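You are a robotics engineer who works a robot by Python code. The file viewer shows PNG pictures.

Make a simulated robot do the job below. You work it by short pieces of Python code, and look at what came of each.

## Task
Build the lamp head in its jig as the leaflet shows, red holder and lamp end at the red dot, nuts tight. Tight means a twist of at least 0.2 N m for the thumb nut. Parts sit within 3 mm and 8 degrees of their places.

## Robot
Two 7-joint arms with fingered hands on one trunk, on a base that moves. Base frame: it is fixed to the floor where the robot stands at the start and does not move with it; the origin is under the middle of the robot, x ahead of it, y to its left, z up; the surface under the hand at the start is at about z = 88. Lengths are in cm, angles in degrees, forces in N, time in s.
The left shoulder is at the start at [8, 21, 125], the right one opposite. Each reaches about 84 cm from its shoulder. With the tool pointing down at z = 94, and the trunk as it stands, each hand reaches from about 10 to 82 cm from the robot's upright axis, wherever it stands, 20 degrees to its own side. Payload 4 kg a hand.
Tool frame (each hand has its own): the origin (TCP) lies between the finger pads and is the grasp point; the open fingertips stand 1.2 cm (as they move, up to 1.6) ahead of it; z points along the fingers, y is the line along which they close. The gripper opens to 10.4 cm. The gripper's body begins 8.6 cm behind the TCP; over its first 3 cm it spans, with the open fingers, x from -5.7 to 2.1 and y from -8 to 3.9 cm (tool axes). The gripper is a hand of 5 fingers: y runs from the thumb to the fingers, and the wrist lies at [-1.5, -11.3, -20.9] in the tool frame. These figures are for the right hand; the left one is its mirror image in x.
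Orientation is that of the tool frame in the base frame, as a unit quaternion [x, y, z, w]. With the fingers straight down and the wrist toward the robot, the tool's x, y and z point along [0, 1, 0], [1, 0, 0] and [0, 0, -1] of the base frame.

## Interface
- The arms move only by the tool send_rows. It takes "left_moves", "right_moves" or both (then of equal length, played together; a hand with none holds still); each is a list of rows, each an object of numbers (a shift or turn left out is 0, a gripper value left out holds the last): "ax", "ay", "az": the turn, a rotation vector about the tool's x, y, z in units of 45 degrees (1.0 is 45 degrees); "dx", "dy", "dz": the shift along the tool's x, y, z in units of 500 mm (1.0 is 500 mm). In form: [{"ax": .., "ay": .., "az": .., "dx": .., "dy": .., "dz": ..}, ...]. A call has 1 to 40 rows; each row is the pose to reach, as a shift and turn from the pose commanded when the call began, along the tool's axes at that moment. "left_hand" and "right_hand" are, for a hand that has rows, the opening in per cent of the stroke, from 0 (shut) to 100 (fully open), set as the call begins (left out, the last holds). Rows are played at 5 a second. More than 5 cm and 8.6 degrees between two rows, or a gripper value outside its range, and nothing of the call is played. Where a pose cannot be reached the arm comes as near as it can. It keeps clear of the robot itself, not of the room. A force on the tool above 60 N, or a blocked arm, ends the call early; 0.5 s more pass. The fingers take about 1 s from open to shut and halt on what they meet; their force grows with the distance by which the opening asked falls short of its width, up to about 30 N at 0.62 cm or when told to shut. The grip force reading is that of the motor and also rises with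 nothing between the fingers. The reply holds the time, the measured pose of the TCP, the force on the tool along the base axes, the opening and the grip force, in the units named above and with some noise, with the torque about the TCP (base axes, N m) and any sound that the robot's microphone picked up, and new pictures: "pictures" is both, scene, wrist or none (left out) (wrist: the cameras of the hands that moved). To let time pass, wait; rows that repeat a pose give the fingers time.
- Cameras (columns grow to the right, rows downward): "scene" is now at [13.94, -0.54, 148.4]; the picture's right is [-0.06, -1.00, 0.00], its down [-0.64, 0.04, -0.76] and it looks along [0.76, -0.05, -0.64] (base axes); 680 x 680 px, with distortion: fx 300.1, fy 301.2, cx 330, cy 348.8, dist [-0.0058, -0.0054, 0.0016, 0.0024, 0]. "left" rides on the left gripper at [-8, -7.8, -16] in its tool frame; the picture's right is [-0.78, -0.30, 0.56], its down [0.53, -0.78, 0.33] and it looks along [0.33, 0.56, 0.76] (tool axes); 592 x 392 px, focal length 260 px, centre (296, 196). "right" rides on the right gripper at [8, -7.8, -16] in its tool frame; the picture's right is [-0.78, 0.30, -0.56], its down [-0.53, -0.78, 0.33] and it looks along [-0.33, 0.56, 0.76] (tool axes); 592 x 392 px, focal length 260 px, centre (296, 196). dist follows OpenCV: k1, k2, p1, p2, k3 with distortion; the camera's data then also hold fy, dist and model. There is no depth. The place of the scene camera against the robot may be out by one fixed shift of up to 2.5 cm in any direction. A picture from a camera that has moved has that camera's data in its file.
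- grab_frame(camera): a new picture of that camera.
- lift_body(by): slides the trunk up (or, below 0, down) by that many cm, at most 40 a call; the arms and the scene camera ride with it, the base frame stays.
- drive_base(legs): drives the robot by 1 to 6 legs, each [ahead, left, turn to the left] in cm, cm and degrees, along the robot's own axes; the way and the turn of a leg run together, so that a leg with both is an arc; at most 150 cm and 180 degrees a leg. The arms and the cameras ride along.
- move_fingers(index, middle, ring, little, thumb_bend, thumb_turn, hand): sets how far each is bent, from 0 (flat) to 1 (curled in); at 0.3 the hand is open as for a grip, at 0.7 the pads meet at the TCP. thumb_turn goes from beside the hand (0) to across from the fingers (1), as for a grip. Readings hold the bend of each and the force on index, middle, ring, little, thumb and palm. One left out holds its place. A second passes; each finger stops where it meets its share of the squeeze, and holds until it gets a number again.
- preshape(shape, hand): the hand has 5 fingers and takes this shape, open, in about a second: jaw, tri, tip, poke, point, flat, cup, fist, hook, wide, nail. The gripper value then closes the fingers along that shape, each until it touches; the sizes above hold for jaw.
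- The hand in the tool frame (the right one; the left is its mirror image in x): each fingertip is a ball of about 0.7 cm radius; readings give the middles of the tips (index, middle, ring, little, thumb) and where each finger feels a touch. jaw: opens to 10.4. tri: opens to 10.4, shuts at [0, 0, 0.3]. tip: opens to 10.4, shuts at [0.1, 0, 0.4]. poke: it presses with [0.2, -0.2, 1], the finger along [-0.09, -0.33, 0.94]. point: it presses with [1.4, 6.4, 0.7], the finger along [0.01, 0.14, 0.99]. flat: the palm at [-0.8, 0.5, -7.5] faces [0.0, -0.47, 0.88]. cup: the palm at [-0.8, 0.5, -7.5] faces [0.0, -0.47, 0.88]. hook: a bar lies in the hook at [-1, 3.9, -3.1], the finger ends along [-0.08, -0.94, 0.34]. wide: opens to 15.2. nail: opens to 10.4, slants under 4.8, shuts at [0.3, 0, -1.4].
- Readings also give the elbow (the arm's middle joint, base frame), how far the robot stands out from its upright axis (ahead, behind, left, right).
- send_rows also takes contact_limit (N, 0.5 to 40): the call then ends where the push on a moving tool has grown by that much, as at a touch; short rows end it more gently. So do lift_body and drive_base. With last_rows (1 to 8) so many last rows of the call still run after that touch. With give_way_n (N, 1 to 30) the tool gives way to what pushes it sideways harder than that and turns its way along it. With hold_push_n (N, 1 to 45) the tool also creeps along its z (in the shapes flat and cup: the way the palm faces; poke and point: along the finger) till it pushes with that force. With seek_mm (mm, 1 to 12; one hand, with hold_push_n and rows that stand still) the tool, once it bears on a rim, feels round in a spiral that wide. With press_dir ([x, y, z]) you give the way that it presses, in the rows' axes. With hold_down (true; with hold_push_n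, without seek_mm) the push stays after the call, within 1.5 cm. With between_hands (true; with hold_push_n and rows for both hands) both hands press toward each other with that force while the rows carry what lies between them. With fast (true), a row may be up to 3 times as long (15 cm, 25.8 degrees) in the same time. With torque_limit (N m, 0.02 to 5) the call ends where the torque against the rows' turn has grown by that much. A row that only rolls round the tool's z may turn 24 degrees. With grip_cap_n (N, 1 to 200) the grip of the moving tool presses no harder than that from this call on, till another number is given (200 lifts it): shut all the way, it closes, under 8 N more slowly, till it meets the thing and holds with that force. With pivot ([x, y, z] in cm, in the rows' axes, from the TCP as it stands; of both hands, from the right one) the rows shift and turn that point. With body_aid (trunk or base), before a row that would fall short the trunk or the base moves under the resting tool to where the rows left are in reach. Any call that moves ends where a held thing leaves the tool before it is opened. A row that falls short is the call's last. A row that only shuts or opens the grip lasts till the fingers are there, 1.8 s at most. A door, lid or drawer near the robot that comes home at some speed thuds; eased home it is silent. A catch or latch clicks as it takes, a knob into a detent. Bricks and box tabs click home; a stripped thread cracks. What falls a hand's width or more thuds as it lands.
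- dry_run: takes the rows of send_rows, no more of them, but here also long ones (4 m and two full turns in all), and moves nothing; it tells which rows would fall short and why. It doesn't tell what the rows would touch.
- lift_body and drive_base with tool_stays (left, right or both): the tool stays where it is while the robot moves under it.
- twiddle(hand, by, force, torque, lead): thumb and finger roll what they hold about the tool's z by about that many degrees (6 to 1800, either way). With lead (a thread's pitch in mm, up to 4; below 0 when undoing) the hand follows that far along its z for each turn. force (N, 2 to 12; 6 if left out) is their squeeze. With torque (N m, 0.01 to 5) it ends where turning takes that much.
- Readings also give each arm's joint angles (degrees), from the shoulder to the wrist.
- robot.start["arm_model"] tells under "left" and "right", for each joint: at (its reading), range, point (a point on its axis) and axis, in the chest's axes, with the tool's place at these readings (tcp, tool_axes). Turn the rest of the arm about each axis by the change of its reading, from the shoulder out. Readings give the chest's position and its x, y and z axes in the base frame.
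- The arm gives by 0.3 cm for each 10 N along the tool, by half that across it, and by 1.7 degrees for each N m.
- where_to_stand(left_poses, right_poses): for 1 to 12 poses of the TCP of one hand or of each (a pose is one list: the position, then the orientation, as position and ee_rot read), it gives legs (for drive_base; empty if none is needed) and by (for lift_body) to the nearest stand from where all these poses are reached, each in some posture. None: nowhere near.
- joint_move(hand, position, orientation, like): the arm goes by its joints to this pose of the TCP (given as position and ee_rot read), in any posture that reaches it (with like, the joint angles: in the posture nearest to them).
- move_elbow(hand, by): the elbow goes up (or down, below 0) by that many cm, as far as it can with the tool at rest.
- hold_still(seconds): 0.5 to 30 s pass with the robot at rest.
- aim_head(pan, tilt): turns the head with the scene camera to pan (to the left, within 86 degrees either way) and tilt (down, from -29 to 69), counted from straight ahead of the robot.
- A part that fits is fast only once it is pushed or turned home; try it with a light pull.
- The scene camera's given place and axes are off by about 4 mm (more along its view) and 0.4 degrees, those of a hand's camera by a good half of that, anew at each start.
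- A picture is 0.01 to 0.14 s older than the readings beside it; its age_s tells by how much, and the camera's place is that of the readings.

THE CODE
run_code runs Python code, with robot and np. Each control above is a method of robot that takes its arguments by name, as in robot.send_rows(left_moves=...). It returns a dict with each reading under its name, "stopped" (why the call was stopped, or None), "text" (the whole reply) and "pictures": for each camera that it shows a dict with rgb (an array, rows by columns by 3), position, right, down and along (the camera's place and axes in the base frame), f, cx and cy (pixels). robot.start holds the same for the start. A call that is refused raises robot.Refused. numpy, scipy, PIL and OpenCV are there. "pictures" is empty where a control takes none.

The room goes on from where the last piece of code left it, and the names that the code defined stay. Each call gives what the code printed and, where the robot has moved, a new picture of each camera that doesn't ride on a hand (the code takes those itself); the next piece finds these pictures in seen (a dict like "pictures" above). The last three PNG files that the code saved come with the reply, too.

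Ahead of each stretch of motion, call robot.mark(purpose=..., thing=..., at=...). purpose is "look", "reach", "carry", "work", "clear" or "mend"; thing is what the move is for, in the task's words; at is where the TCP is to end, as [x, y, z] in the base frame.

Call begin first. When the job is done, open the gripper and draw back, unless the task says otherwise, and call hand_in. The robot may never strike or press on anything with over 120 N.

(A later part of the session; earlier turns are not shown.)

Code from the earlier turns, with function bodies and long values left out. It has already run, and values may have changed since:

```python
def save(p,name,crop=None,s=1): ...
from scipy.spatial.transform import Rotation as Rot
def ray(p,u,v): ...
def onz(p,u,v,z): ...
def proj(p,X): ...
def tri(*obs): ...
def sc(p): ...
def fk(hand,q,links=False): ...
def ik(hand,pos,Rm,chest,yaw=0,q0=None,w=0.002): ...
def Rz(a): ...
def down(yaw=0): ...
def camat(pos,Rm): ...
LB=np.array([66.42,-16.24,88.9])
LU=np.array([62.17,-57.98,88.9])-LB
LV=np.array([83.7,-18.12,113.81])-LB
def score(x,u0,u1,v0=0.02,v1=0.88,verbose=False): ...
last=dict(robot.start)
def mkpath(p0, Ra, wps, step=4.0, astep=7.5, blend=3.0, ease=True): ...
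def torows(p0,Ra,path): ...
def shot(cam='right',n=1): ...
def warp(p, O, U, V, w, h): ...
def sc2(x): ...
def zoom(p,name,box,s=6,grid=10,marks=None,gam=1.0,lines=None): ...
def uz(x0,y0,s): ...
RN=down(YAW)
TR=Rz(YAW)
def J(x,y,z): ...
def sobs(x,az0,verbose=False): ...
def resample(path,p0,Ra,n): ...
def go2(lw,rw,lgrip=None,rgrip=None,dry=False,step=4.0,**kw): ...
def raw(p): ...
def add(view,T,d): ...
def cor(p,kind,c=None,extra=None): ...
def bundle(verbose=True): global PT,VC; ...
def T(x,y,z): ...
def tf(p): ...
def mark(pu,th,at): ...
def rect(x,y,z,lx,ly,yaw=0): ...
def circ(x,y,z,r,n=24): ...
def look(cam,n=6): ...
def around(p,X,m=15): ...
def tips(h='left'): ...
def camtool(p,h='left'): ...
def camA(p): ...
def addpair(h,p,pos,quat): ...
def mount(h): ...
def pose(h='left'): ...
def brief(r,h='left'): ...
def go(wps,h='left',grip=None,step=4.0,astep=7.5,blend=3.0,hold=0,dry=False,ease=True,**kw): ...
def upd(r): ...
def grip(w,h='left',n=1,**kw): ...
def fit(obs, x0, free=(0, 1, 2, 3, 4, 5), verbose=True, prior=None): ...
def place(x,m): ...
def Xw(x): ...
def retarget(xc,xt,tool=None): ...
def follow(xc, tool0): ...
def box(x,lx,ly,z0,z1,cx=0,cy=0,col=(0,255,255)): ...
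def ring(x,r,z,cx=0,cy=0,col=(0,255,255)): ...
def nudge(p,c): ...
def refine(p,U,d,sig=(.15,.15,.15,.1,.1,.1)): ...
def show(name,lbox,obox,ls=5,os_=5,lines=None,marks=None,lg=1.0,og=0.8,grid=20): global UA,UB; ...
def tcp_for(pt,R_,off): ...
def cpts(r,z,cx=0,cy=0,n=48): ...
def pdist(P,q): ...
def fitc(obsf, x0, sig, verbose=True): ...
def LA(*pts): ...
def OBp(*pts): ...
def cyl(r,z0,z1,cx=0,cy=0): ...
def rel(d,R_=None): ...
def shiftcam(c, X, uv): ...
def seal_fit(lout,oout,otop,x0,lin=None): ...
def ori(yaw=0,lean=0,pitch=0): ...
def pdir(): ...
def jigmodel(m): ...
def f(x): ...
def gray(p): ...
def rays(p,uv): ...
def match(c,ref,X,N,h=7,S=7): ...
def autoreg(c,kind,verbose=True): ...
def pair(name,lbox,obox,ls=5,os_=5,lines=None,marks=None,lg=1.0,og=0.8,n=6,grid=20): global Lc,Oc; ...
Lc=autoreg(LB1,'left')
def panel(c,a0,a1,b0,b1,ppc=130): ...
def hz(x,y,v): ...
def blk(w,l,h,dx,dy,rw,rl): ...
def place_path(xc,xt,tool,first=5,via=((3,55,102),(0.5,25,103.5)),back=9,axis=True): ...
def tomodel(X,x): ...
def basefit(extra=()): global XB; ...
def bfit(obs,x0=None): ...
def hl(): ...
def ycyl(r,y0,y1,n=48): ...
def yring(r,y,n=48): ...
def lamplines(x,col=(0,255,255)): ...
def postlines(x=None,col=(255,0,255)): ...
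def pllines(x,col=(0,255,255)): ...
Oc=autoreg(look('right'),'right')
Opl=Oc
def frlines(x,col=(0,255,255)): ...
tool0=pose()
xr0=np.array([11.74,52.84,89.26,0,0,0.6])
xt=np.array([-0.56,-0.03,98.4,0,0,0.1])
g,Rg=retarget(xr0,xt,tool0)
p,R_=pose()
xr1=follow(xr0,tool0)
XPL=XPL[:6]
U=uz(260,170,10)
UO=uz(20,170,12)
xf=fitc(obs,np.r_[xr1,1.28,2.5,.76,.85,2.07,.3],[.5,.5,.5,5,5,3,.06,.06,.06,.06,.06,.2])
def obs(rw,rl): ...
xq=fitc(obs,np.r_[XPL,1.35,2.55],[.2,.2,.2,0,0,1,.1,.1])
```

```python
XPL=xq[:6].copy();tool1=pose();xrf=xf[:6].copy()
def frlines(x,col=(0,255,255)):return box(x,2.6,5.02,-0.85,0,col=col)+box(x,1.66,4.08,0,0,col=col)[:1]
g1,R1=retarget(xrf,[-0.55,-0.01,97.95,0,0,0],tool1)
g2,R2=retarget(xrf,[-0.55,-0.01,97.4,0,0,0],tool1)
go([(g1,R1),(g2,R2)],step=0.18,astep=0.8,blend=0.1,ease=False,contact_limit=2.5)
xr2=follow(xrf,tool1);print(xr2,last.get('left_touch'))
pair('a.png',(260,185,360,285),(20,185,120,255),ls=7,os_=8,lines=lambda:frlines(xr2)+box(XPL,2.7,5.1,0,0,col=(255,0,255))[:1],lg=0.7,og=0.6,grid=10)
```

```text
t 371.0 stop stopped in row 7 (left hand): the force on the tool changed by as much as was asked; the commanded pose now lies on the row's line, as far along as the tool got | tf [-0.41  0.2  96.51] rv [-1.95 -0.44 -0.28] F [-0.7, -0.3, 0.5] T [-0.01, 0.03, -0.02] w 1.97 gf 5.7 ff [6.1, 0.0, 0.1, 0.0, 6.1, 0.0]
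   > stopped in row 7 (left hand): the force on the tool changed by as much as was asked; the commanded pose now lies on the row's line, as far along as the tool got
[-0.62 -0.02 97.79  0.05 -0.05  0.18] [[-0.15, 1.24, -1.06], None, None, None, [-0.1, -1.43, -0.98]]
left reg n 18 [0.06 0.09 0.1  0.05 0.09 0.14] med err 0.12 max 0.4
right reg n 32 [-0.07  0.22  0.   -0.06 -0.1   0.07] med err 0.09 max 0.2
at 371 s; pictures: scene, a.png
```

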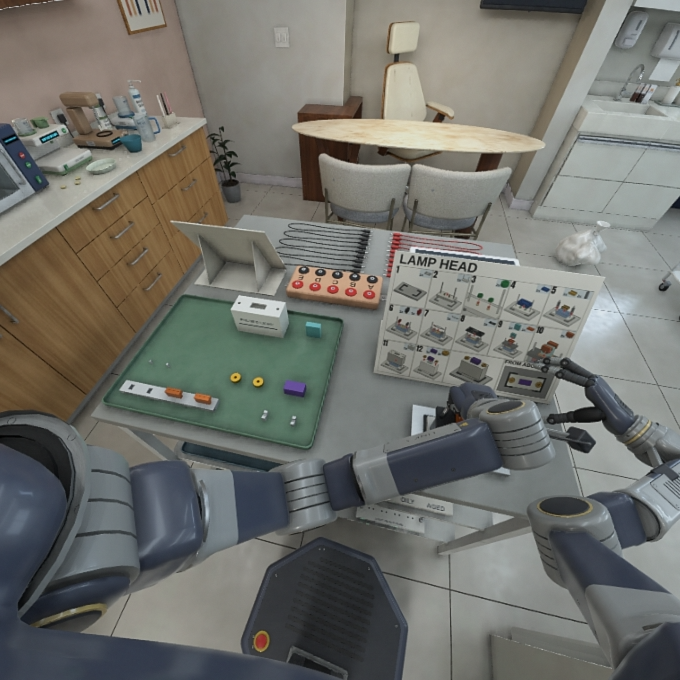

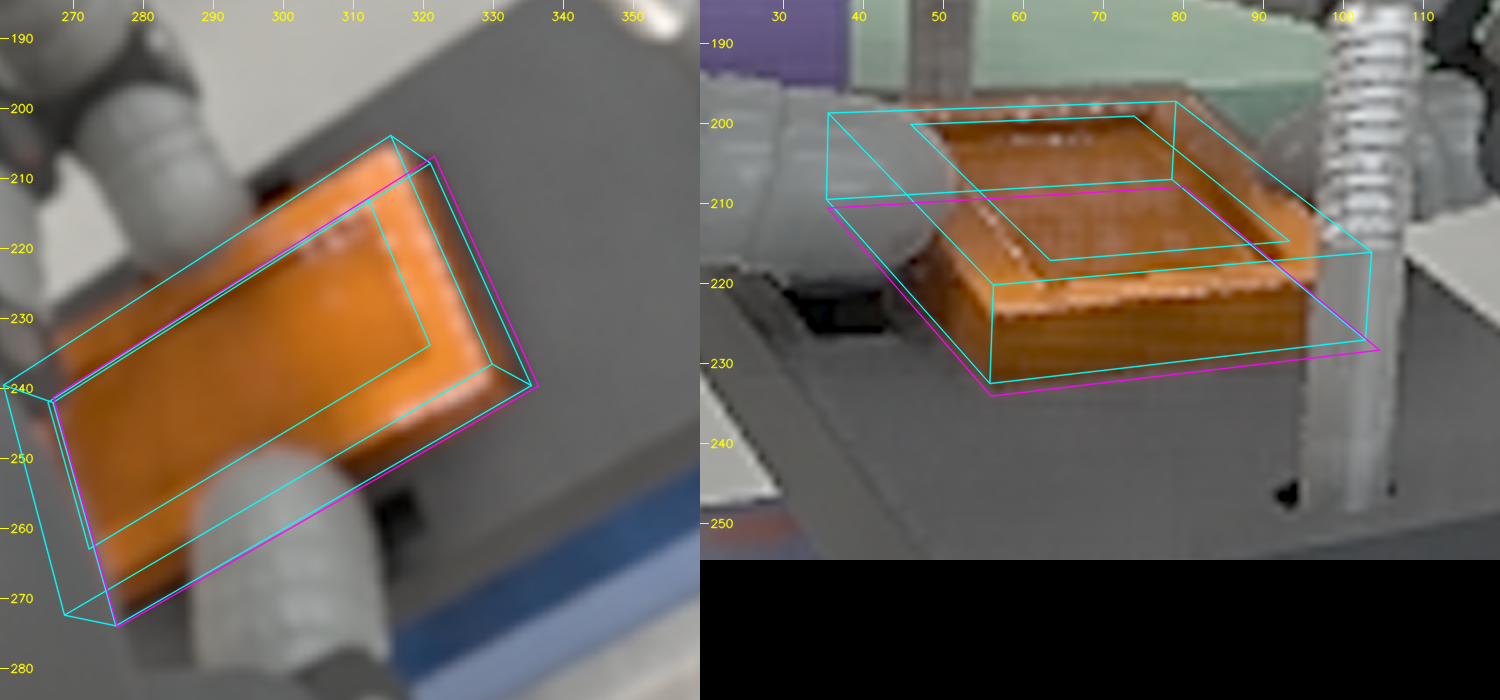

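```python
zoom(Lc,'a.png',(260,185,360,285),10,10,gam=0.6)
zoom(Oc,'b.png',(25,185,110,250),14,10,gam=0.5)
```

```text
at 371 s; pictures: a.png, b.png
```

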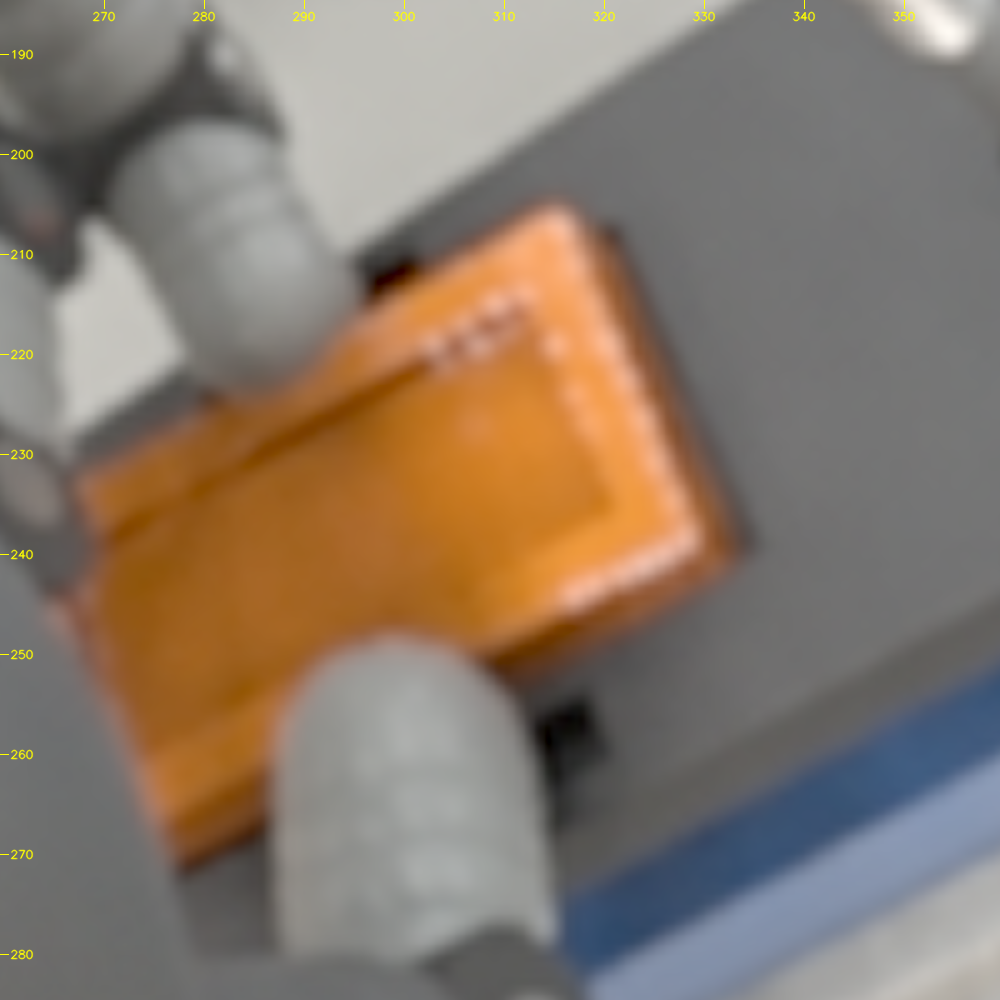

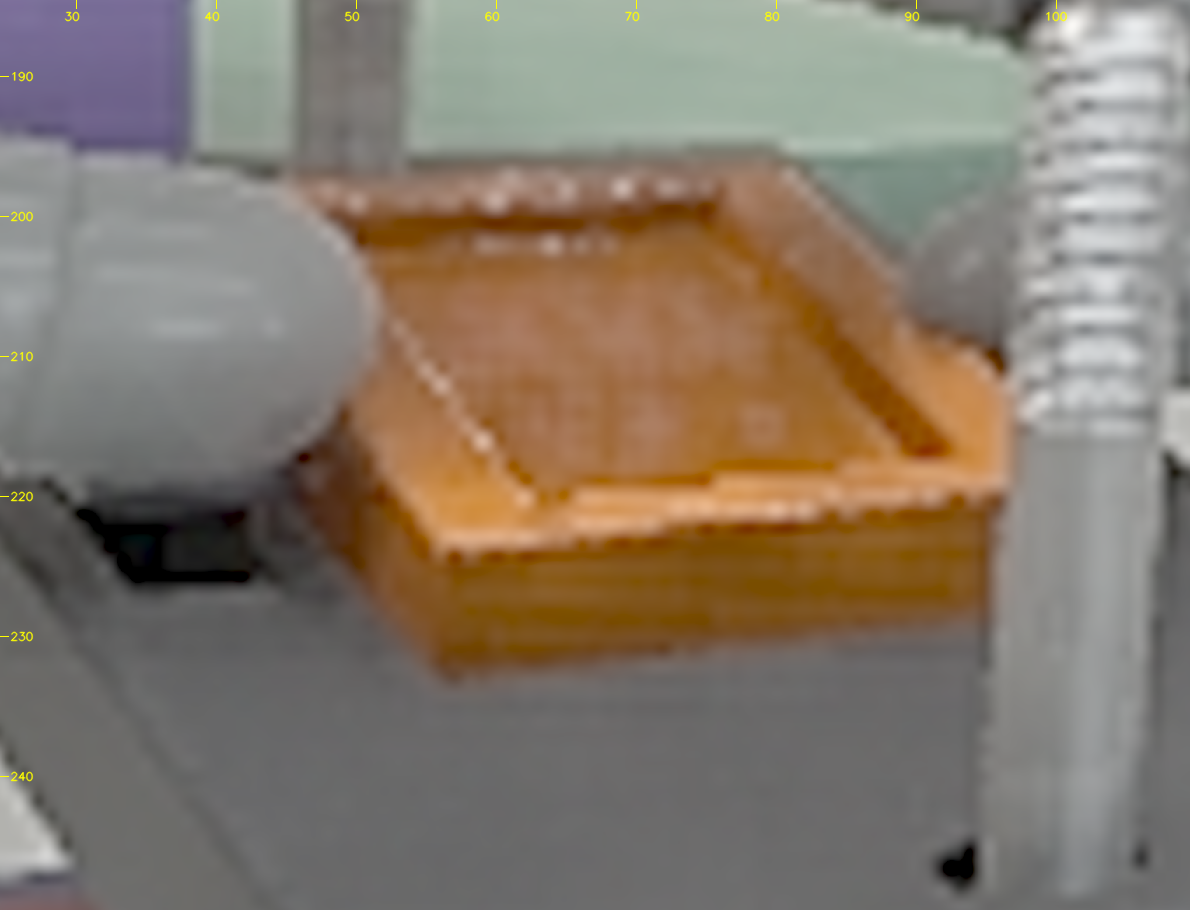

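```python
U=uz(260,185,10);UO=uz(25,185,14)
def obs(w,l,t,iw,il,d):
    return [(Lc,[[w,-l,0],[-w,-l,0],[iw,-il,0],[-iw,-il,0]],[U(*q) for q in[(562,200),(702,545),(530,300),(612,508)]],'p'),
       (Lc,[[w,-l,0],[w,l,0]],[U(450,262),U(110,470)],'c'),
       (Lc,[[-w,-l,0],[-w,l,0]],[U(560,622),U(200,820)],'c'),
       (Oc,[[-w,-l,0],[w,l,0],[iw,il,0],[iw,il,-d],[-iw,-il,0],[iw,-il,0]],[UO(*q) for q in[(440,555),(778,153),(715,200),(712,232),(535,500),(953,453)]],'p'),
       (Oc,[[-w,-l,0],[w,-l,0]],[UO(700,530),UO(960,502)],'c'),
       (Oc,[[w,-l,0],[w,l,0]],[UO(830,208),UO(890,272)],'c'),(Oc,[[-w,l,0],[w,l,0]],[UO(300,172),UO(650,157)],'c')]
xf=fitc(obs,np.r_[xr2,1.31,2.52,.85,.83,2.03,.24],[.5,.5,.5,8,5,3,.02,.02,0,.02,.02,.03])
for c_ in[(1,1),(-1,1),(1,-1),(-1,-1)]:print(c_,tf(place(xf[:6],[[c_[0]*1.3,c_[1]*2.5,-.85]])[0]),tf(place(XPL,[[c_[0]*1.35,c_[1]*2.55,0]])[0]))
```

```text
fit [-0.56  0.1  97.67  4.14 -1.36 -0.54  1.32  2.53  0.85  0.84  2.02  0.25] 
 sd [0.01 0.03 0.02 0.41 0.82 0.37 0.02 0.02 0.   0.01 0.02 0.02] 
 res [[0.1, 0.7, 0.6, -0.4, -0.5, -0.0, 0.0, 0.3], [0.8, -0.2], [-0.3, -0.9], [-0.4, 0.1, 0.2, 0.2, -0.7, -0.7, -0.6, -0.1, 0.2, -0.0, 0.4, 0.3], [0.2, 0.2], [-0.1, -0.3], [-0.4, -0.4]]
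(1, 1) [ 0.78  2.64 97.04] [ 0.8   2.54 96.84]
(-1, 1) [-1.82  2.67 96.98] [-1.9   2.54 96.84]
(1, -1) [ 0.74 -2.35 96.68] [ 0.8  -2.56 96.84]
(-1, -1) [-1.86 -2.32 96.62] [-1.9  -2.56 96.84]
at 371 s; pictures: none, as the robot has not moved
```

```python
tool2=pose();xr3=xf[:6].copy();p,R_=tool2
R2=TR@Rot.from_euler('x',-2,degrees=True).as_matrix()@TR.T@R_
go([(p+TR@[0.02,-0.27,-0.03],R2),(p+TR@[0.02,-0.25,-0.3],R2)],step=0.12,astep=1,blend=0.05,ease=False,contact_limit=3.5)
xr4=follow(xr3,tool2);print(xr4,last.get('left_touch'))
xs=np.array([-0.55,-0.01,97.44,0,0,0])
pair('a.png',(260,185,360,285),(20,185,120,255),ls=7,os_=8,lines=lambda:frlines(xs)+box(XPL,2.7,5.1,0,0,col=(255,0,255))[:1],lg=0.7,og=0.6,grid=10)
```

```text
t 372.2 stop None | tf [-0.53 -0.15 96.2 ] rv [-3.83 -0.78 -0.23] F [0.6, -0.1, 2.7] T [0.03, 0.03, 0.0] w 1.97 gf 6.0 ff [7.1, 0.1, 0.1, 0.0, 7.0, 0.0]
[-0.68 -0.21 97.37  2.27 -1.71 -0.46] [[-0.2, 1.18, -1.0], None, None, None, [-0.13, -1.41, -1.01]]
left reg n 18 [ 0.08  0.02  0.2  -0.08 -0.01  0.16] med err 0.11 max 0.4
right reg n 32 [-0.07  0.24 -0.01 -0.07 -0.11  0.06] med err 0.08 max 0.4
at 372 s; pictures: scene, a.png
```

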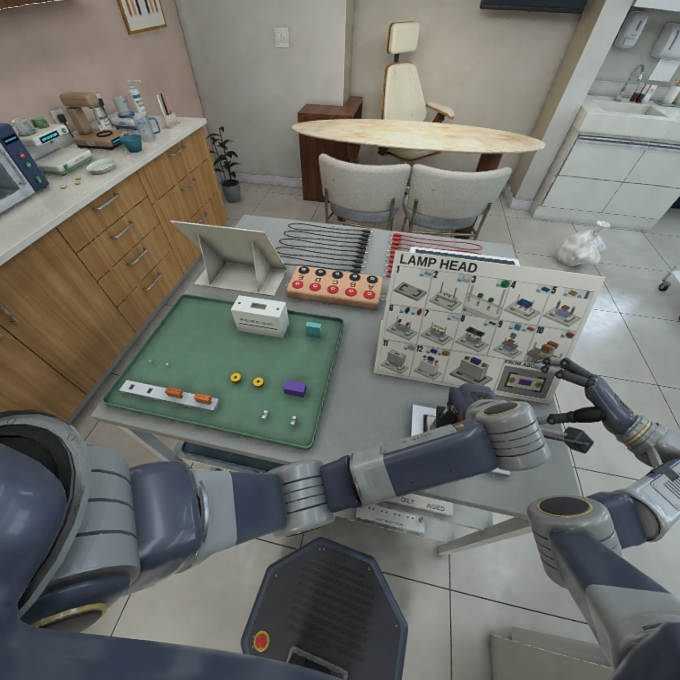

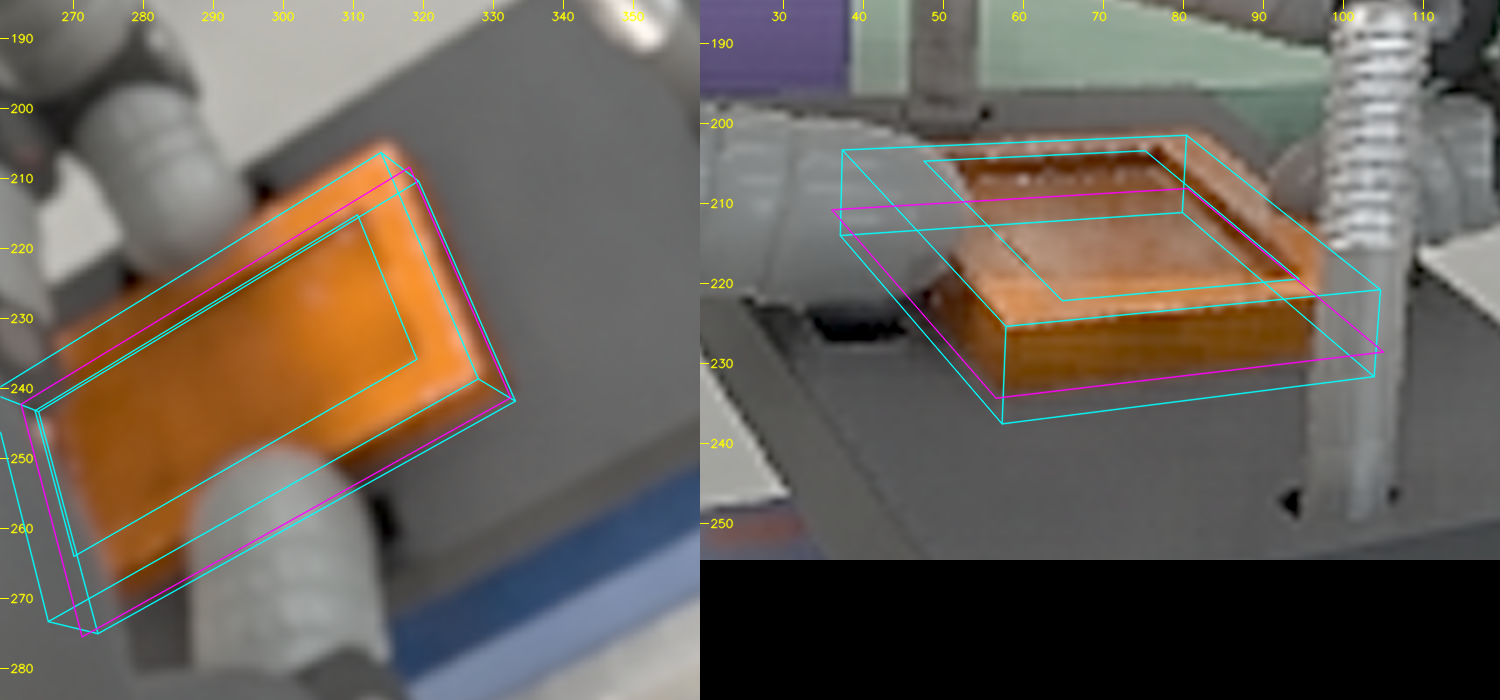

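```python
print('board',tf(LB),tf(LB+LU),tf(LB+LV))
p,R_=pose()
mark('clear','orange frame',p+[0,0,6.5])
grip(3.3,n=2)
go([(p+[0,0,5.2],R_),(T(0,7,102.3),RN)],step=3.0,blend=1.5)
g=T(21.6,37.9,92.6)
mark('reach','teal crystal',g)
go([(T(3,32,102),RN),(T(17,37.9,98.5),RN),(T(21.3,37.9,96.5),RN)],blend=5)
r=upd(robot.preshape(shape='tri',hand='left'));brief(r)
L46=look('left')
zoom(L46,'a.png',(260,180,380,300),9,10,lines=box([21.6,37.9,93.2,0,0,0],1.5,3.9,-4.7,0),gam=1.0)
Oc=autoreg(look('right'),'right');zoom(Oc,'b.png',(20,150,160,260),8,20,lines=frlines(xs),gam=0.6)
```

```text
board [13.02 19.81 88.9 ] [ 13.38 -22.15  88.9 ] [ 30.41  19.84 113.81]
t 373.7 stop None | tf [-0.44  0.05 96.08] rv [-3.66 -0.59 -0.27] F [-0.3, 0.1, 0.8] T [0.02, 0.04, -0.01] w 3.32 gf 0.0 ff [0.1, 0.0, 0.1, 0.0, 0.6, 0.0]
   tips [[-0.19, 2.12, -1.6], [0.92, -0.45, -5.03], [2.52, -0.71, -5.85], [3.63, -0.64, -6.51], [-0.24, -2.27, -1.65]] 
   touch [None, None, None, None, [0.19, -2.38, -0.8]]
t 375.3 stop None | tf [ -0.09   7.   102.32] rv [-0.42 -0.15 -0.28] F [-0.6, 0.5, 0.0] T [0.01, 0.0, 0.01] w 3.36 gf 0.1 ff [0.0, 0.0, 0.0, 0.0, 0.1, 0.0]
t 379.0 stop None | tf [21.46 37.93 96.38] rv [-0.07  0.04  0.15] F [-0.8, 0.0, 0.3] T [0.01, 0.02, -0.02] w 3.36 gf 0.1 ff [0.0, 0.0, 0.1, 0.1, 0.0, 0.0]
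t 379.9 stop None | tf [21.46 37.93 96.37] rv [-0.07  0.05  0.16] F [0.0, 0.2, -0.2] T [0.0, 0.0, 0.03] w 9.23 gf 0.0 ff [0.0, 0.0, 0.0, 0.0, 0.0, 0.0]
right reg n 32 [-0.13  0.26  0.04 -0.06 -0.03  0.03] med err 0.09 max 0.4
at 386 s; pictures: scene, a.png, b.png
```

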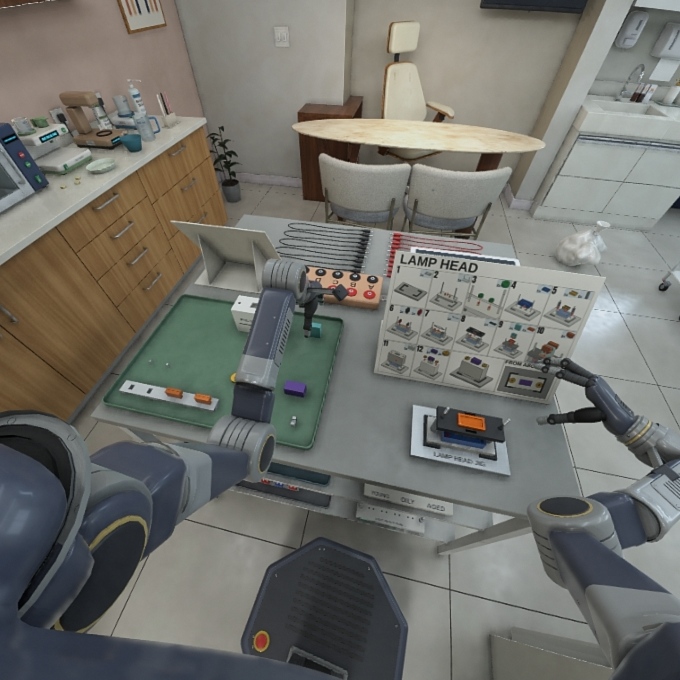

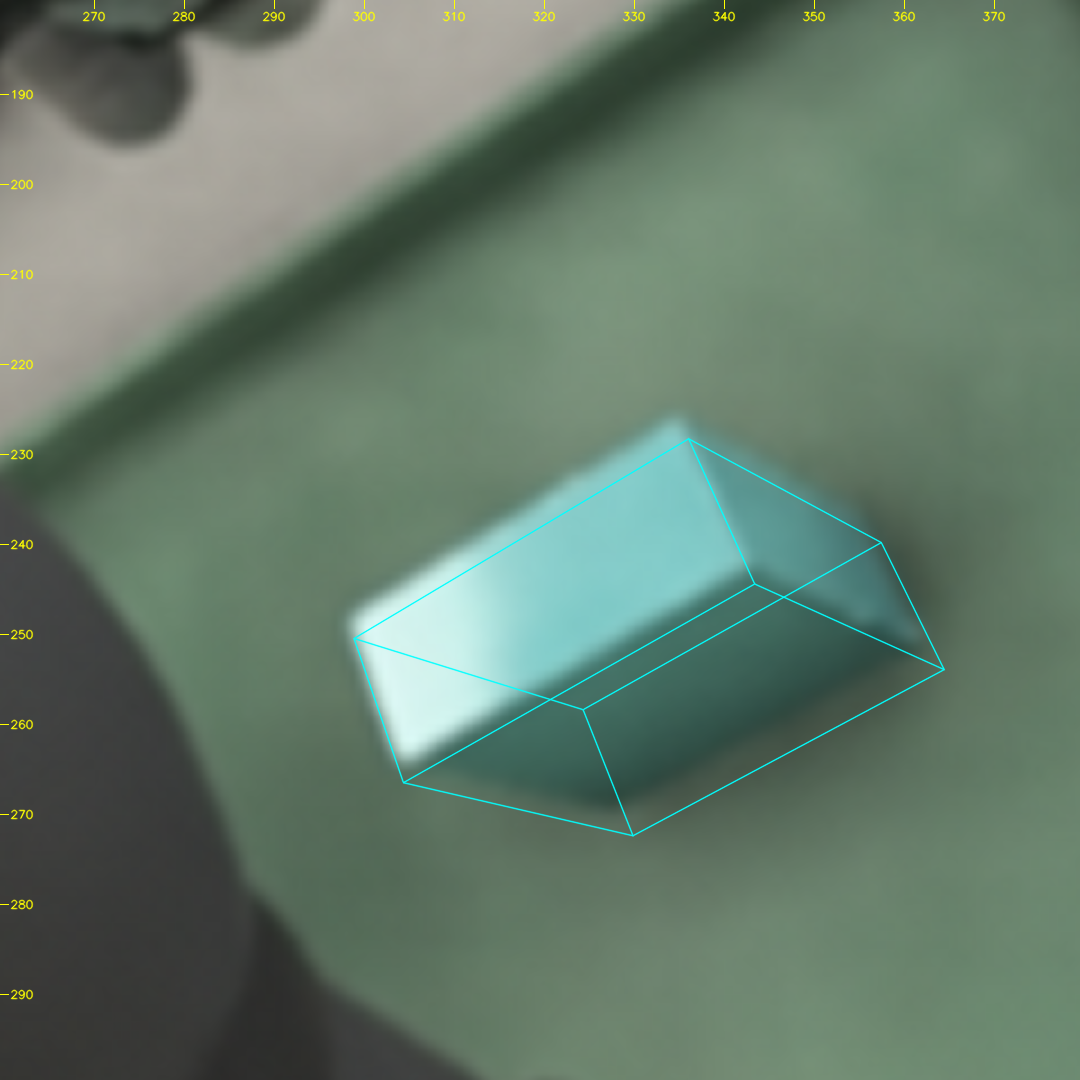

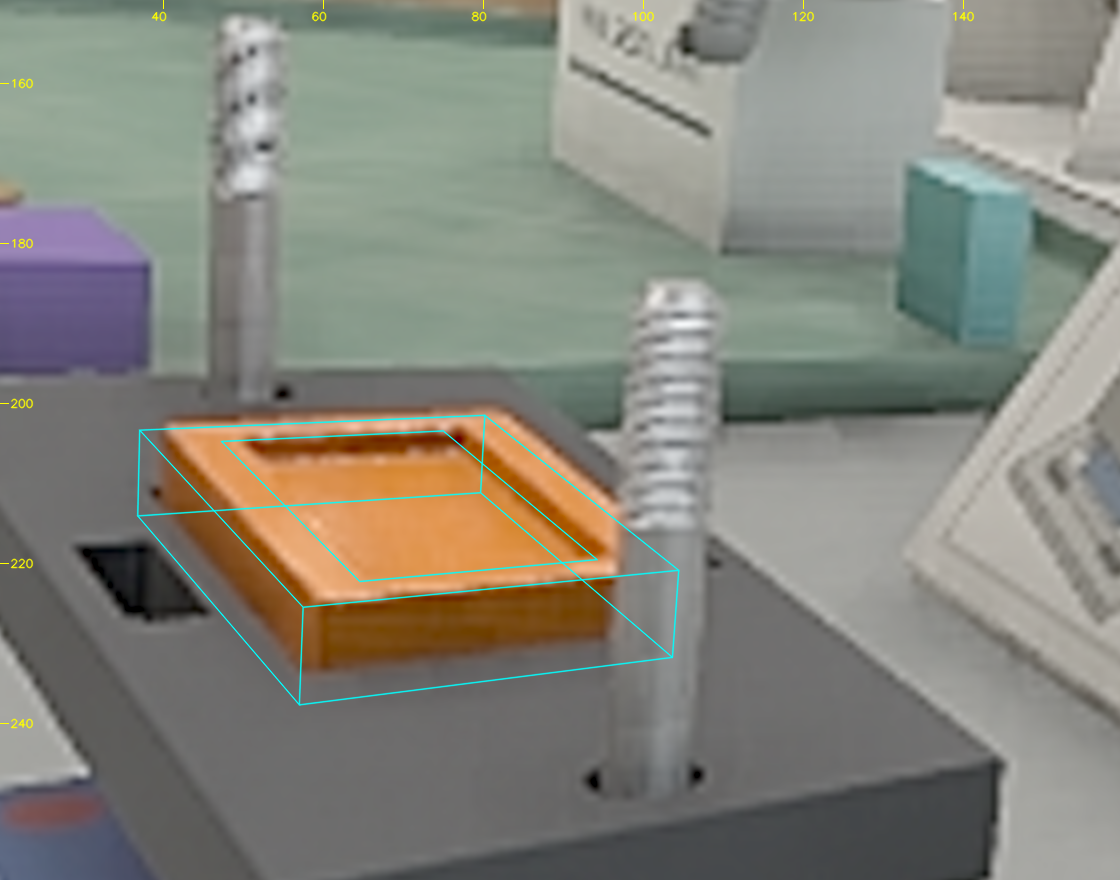

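```python
U=uz(260,180,9);UO=uz(20,150,8);U2=uz(200,125,5);Ofr=Oc
def obs(w,l,h):
    return [(L46,[[w,-l,h],[w,l,h],[-w,l,h],[-w,-l,h],[-w,-l,0],[-w,l,0]],[U(*q) for q in[(681,411),(345,614),(402,767),(753,565),(928,643),(618,805)]],'p'),
            (Ofr,[[-w,l,h],[-w,-l,h],[w,-l,h],[-w,-l,0],[w,-l,0],[-w,l,0]],[UO(*q) for q in[(905,160),(972,192),(1032,195),(962,344),(1021,341),(896,303)]],'p')]
xc=fitc(obs,[21.8,37.9,88.5,0,0,0,.75,1.95,4.6],[1,1,0,0,0,3,.2,.3,.5])
def obs(w,l,t,iw,il,d):
    return [(Ofr,[[-w,-l,0],[-w,l,0],[w,l,0],[iw,il,0],[-iw,il,0],[-iw,-il,0]],[UO(*q) for q in[(322,603),(160,420),(500,407),(462,427),(245,438),(380,575)]],'p'),(Ofr,[[-w,-l,0],[w,-l,0]],[UO(450,590),UO(600,577)],'c')]
xfr=fitc(obs,[-0.45,-0.05,97.45,0,0,0,1.31,2.52,.85,.83,2.03,.24],[.3,.05,.2,0,0,2,.02,.02,0,.03,.03,0])
```

```text
fit [21.97 37.99 88.5   0.    0.    0.38  0.81  1.99  4.34] 
 sd [0.02 0.02 0.   0.   0.   0.43 0.02 0.02 0.04] 
 res [[0.1, -0.1, 0.5, -0.1, 0.0, -0.3, -0.0, -0.4, -0.2, 0.0, -0.6, 1.1], [-0.1, 0.0, -0.0, -0.1, 0.1, -0.2, -0.6, -0.1, -0.5, 0.1, -0.7, 0.5]]
fit [-0.42 -0.05 97.49  0.    0.   -0.35  1.3   2.54  0.85  0.82  2.02  0.24] 
 sd [0.02 0.05 0.02 0.   0.   0.25 0.01 0.03 0.   0.01 0.02 0.  ] 
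 res [[0.1, -0.1, -0.0, 0.5, 0.3, 0.4, -0.1, -0.0, -0.1, -0.2, -0.1, -0.0], [0.0, 0.2]]
at 386 s; pictures: none, as the robot has not moved
```

```python
xc=np.array([21.97,37.99,88.5,0,0,0.38]);XFR=xfr[:6].copy()
def crlines(x,col=(0,255,255)):return box(x,1.56,3.95,0,4.35,col=col)
Rg=ori(0.38)
g=tcp_for(T(21.97,37.99,91.75),Rg,np.array([0.1,0.0,0.35]))
mark('reach','teal crystal',g)
go([(g+[0,0,2.2],Rg),(g,Rg)],grip=3.2,step=0.9,contact_limit=3)
print(last['left_fingertips'],last.get('left_touch'));print([tf(t) for t in tips()])
L47=look('left')
zoom(L47,'a.png',(250,180,370,300),9,10,lines=crlines(xc),marks=tips()[[0,1,4]])
```

```text
t 388.8 stop None | tf [21.97 37.8  92.11] rv [-0.23  0.07  0.18] F [-0.3, -0.8, -0.3] T [0.02, 0.0, -0.02] w 3.29 gf 0.1 ff [0.1, 0.0, 0.0, 0.0, 0.0, 0.1]
[[-0.92, 2.39, 0.37], [0.93, 2.31, 0.45], [2.47, -0.66, -5.53], [3.57, -0.73, -6.08], [-0.02, -2.32, 0.3]] None
[array([24.36, 36.88, 91.74]), array([24.27, 38.73, 91.65]), array([21.3 , 40.29, 97.63]), array([21.23, 41.39, 98.18]), array([19.65, 37.77, 91.81])]
at 389 s; pictures: scene, a.png
```

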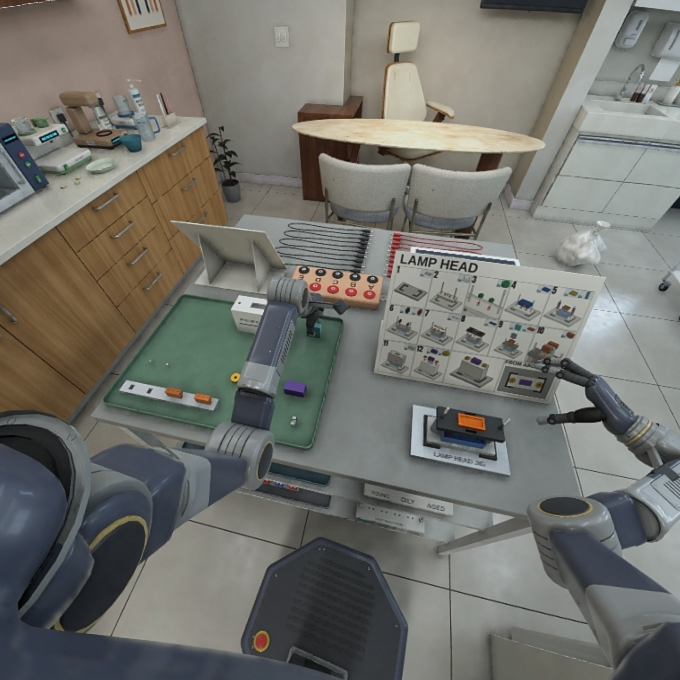

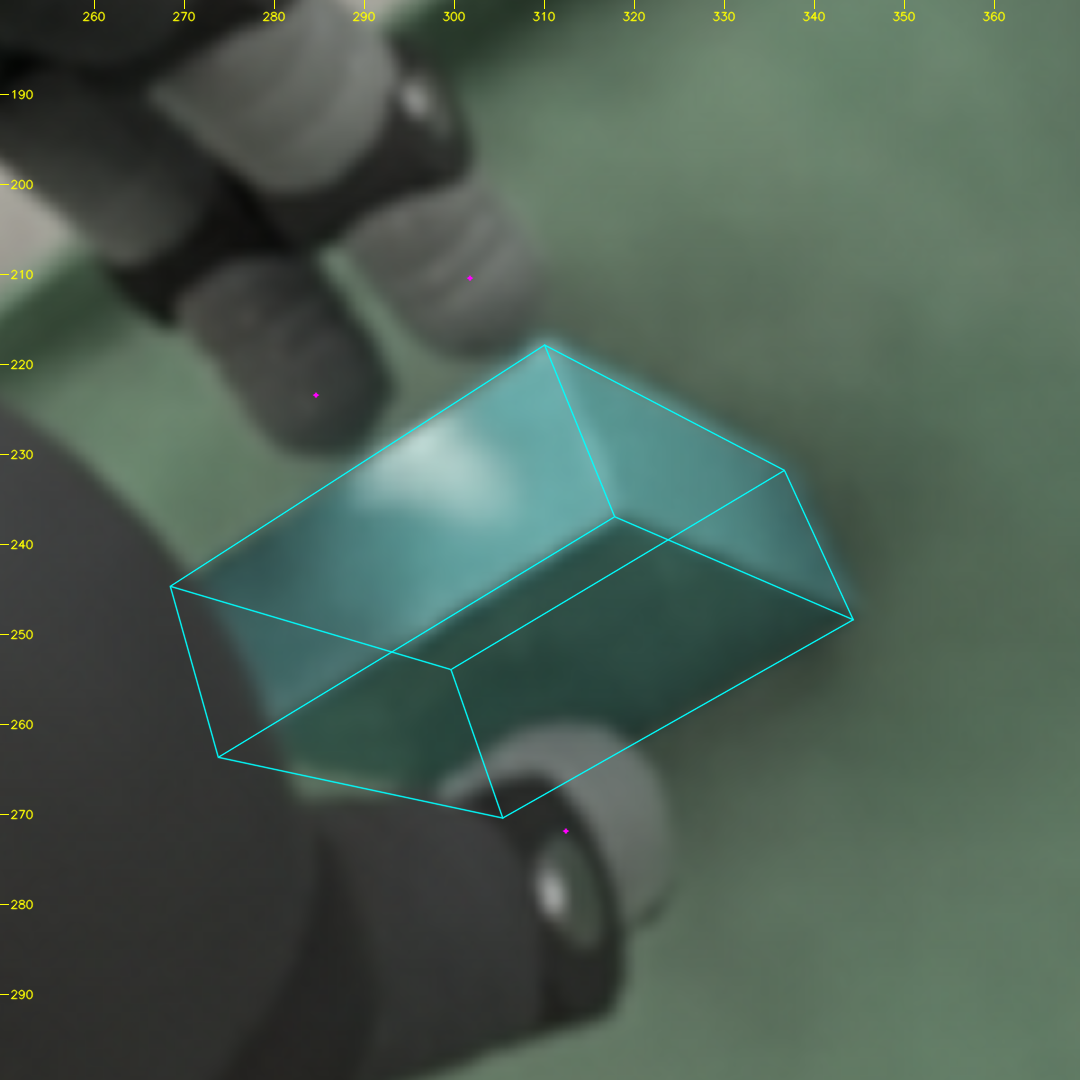

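```python
grip(0,n=5,grip_cap_n=8)
L48=look('left')
zoom(L48,'a.png',(250,180,370,300),9,10,lines=crlines(xc),marks=tips()[[0,1,4]])
```

```text
t 390.9 stop None | tf [21.96 37.79 92.09] rv [-0.21  0.07  0.17] F [0.2, -0.3, -0.9] T [0.03, 0.0, -0.03] w 1.3 gf 7.7 ff [3.5, 3.7, 0.1, 0.0, 7.1, 0.1]
   tips [[-0.83, 1.15, 0.48], [0.83, 1.04, 0.4], [2.46, -0.66, -6.35], [3.65, -0.76, -6.91], [0.01, -1.56, 0.28]] 
   touch [[-0.85, 0.64, 0.36], [0.91, 0.63, 0.38], None, None, [-0.04, -0.96, 0.33]]
at 391 s; pictures: scene, a.png
```

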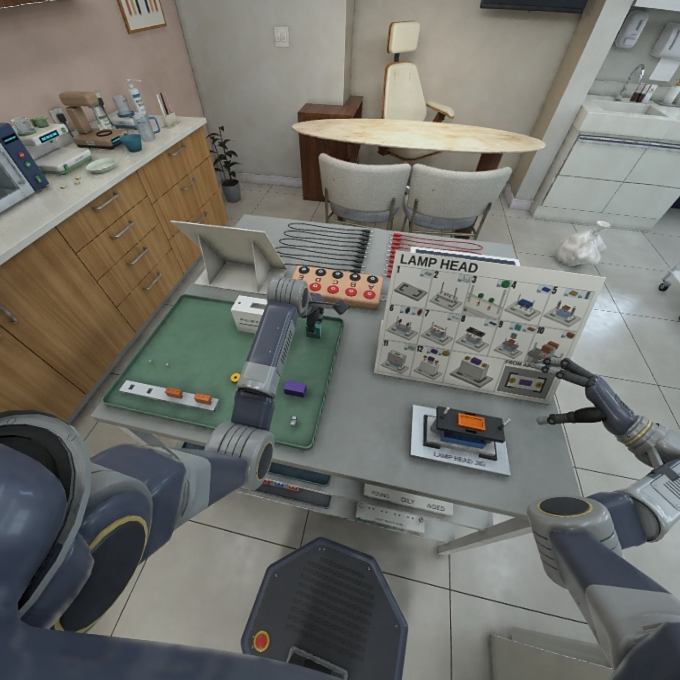

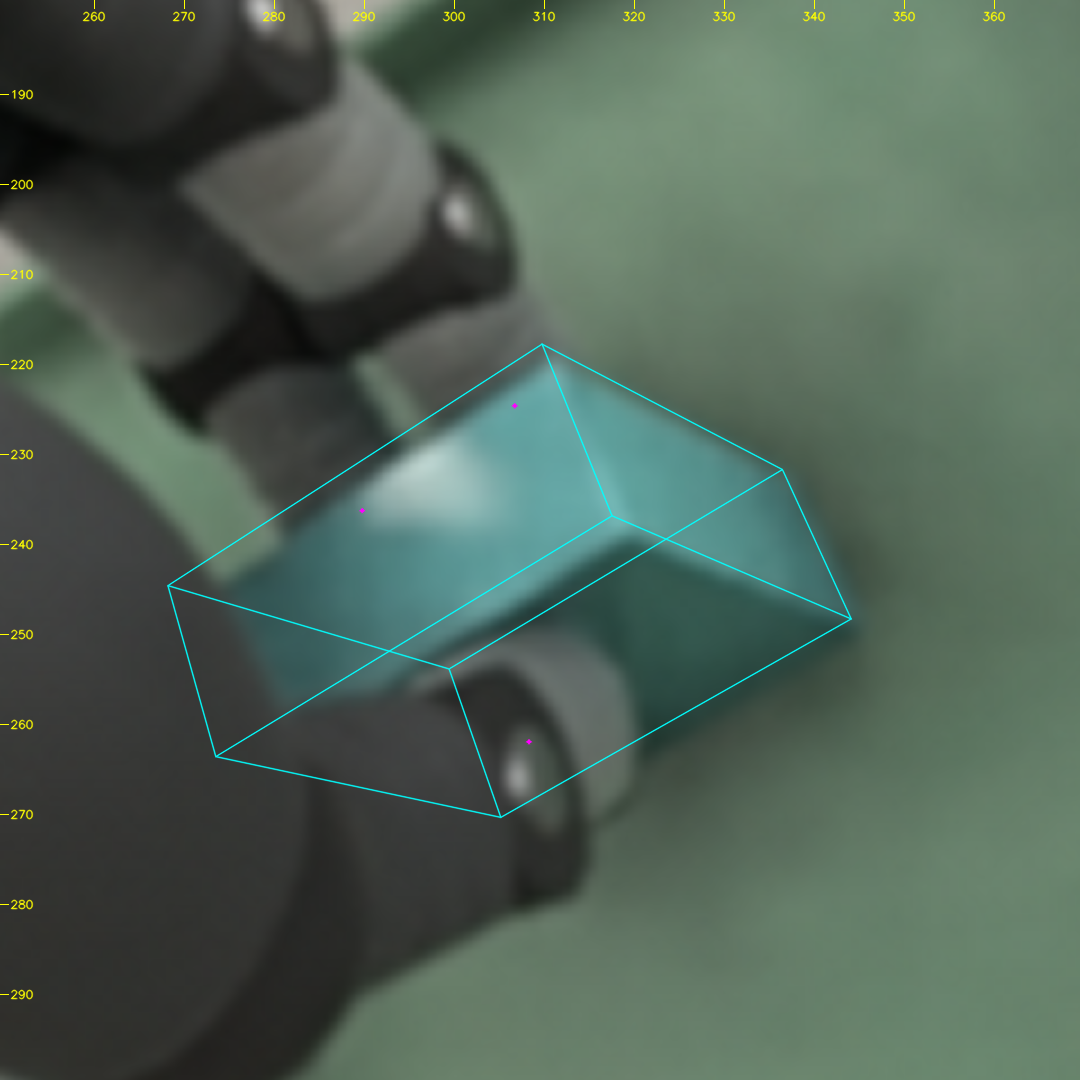

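```python
tool0=pose();p,R_=tool0
xc0=np.array([21.8,37.97,88.5,0,-1.2,0.38])
xt=np.array([-0.42,-0.05,98.3,0,0,-0.3])
g,Rg=retarget(xc0,xt,tool0);print(tf(g))
mark('carry','teal crystal',g-[0,0,1.05])
go([(p+[0,0,6],R_),(T(3,31,105),Rg),(T(tf(g)[0],8,106.3),Rg),(np.r_[g[:2],106.2],Rg),(g,Rg)],blend=2.2)
xc1=follow(xc0,tool0);print(xc1)
pair('a.png',(260,185,380,300),(10,110,130,250),ls=6,os_=6,lines=lambda:crlines(xc1)+box(XFR,1.66,4.06,0,0,col=(255,0,255))[:1],lg=0.7,og=0.6,grid=10)
zoom(Lc,'b.png',(275,200,375,290),11,10,gam=0.7)
zoom(Oc,'c.png',(30,115,120,240),9,10,gam=0.6)
```

```text
[ -0.19  -0.23 101.89]
t 395.4 stop None | tf [ -0.12  -0.36 101.73] rv [ 0.14  1.26 -0.64] F [0.4, -0.4, -0.8] T [-0.02, -0.03, 0.04] w 1.26 gf 7.9 ff [3.4, 3.3, 0.1, 0.1, 6.8, 0.0]
[-0.35 -0.15 98.14  0.35 -0.01 -0.44]
left reg n 18 [0.03 0.04 0.17 0.01 0.16 0.14] med err 0.1 max 0.4
right reg n 32 [-0.18  0.19  0.03  0.01 -0.05  0.02] med err 0.08 max 0.3
at 395 s; pictures: scene, a.png, b.png, c.png
```

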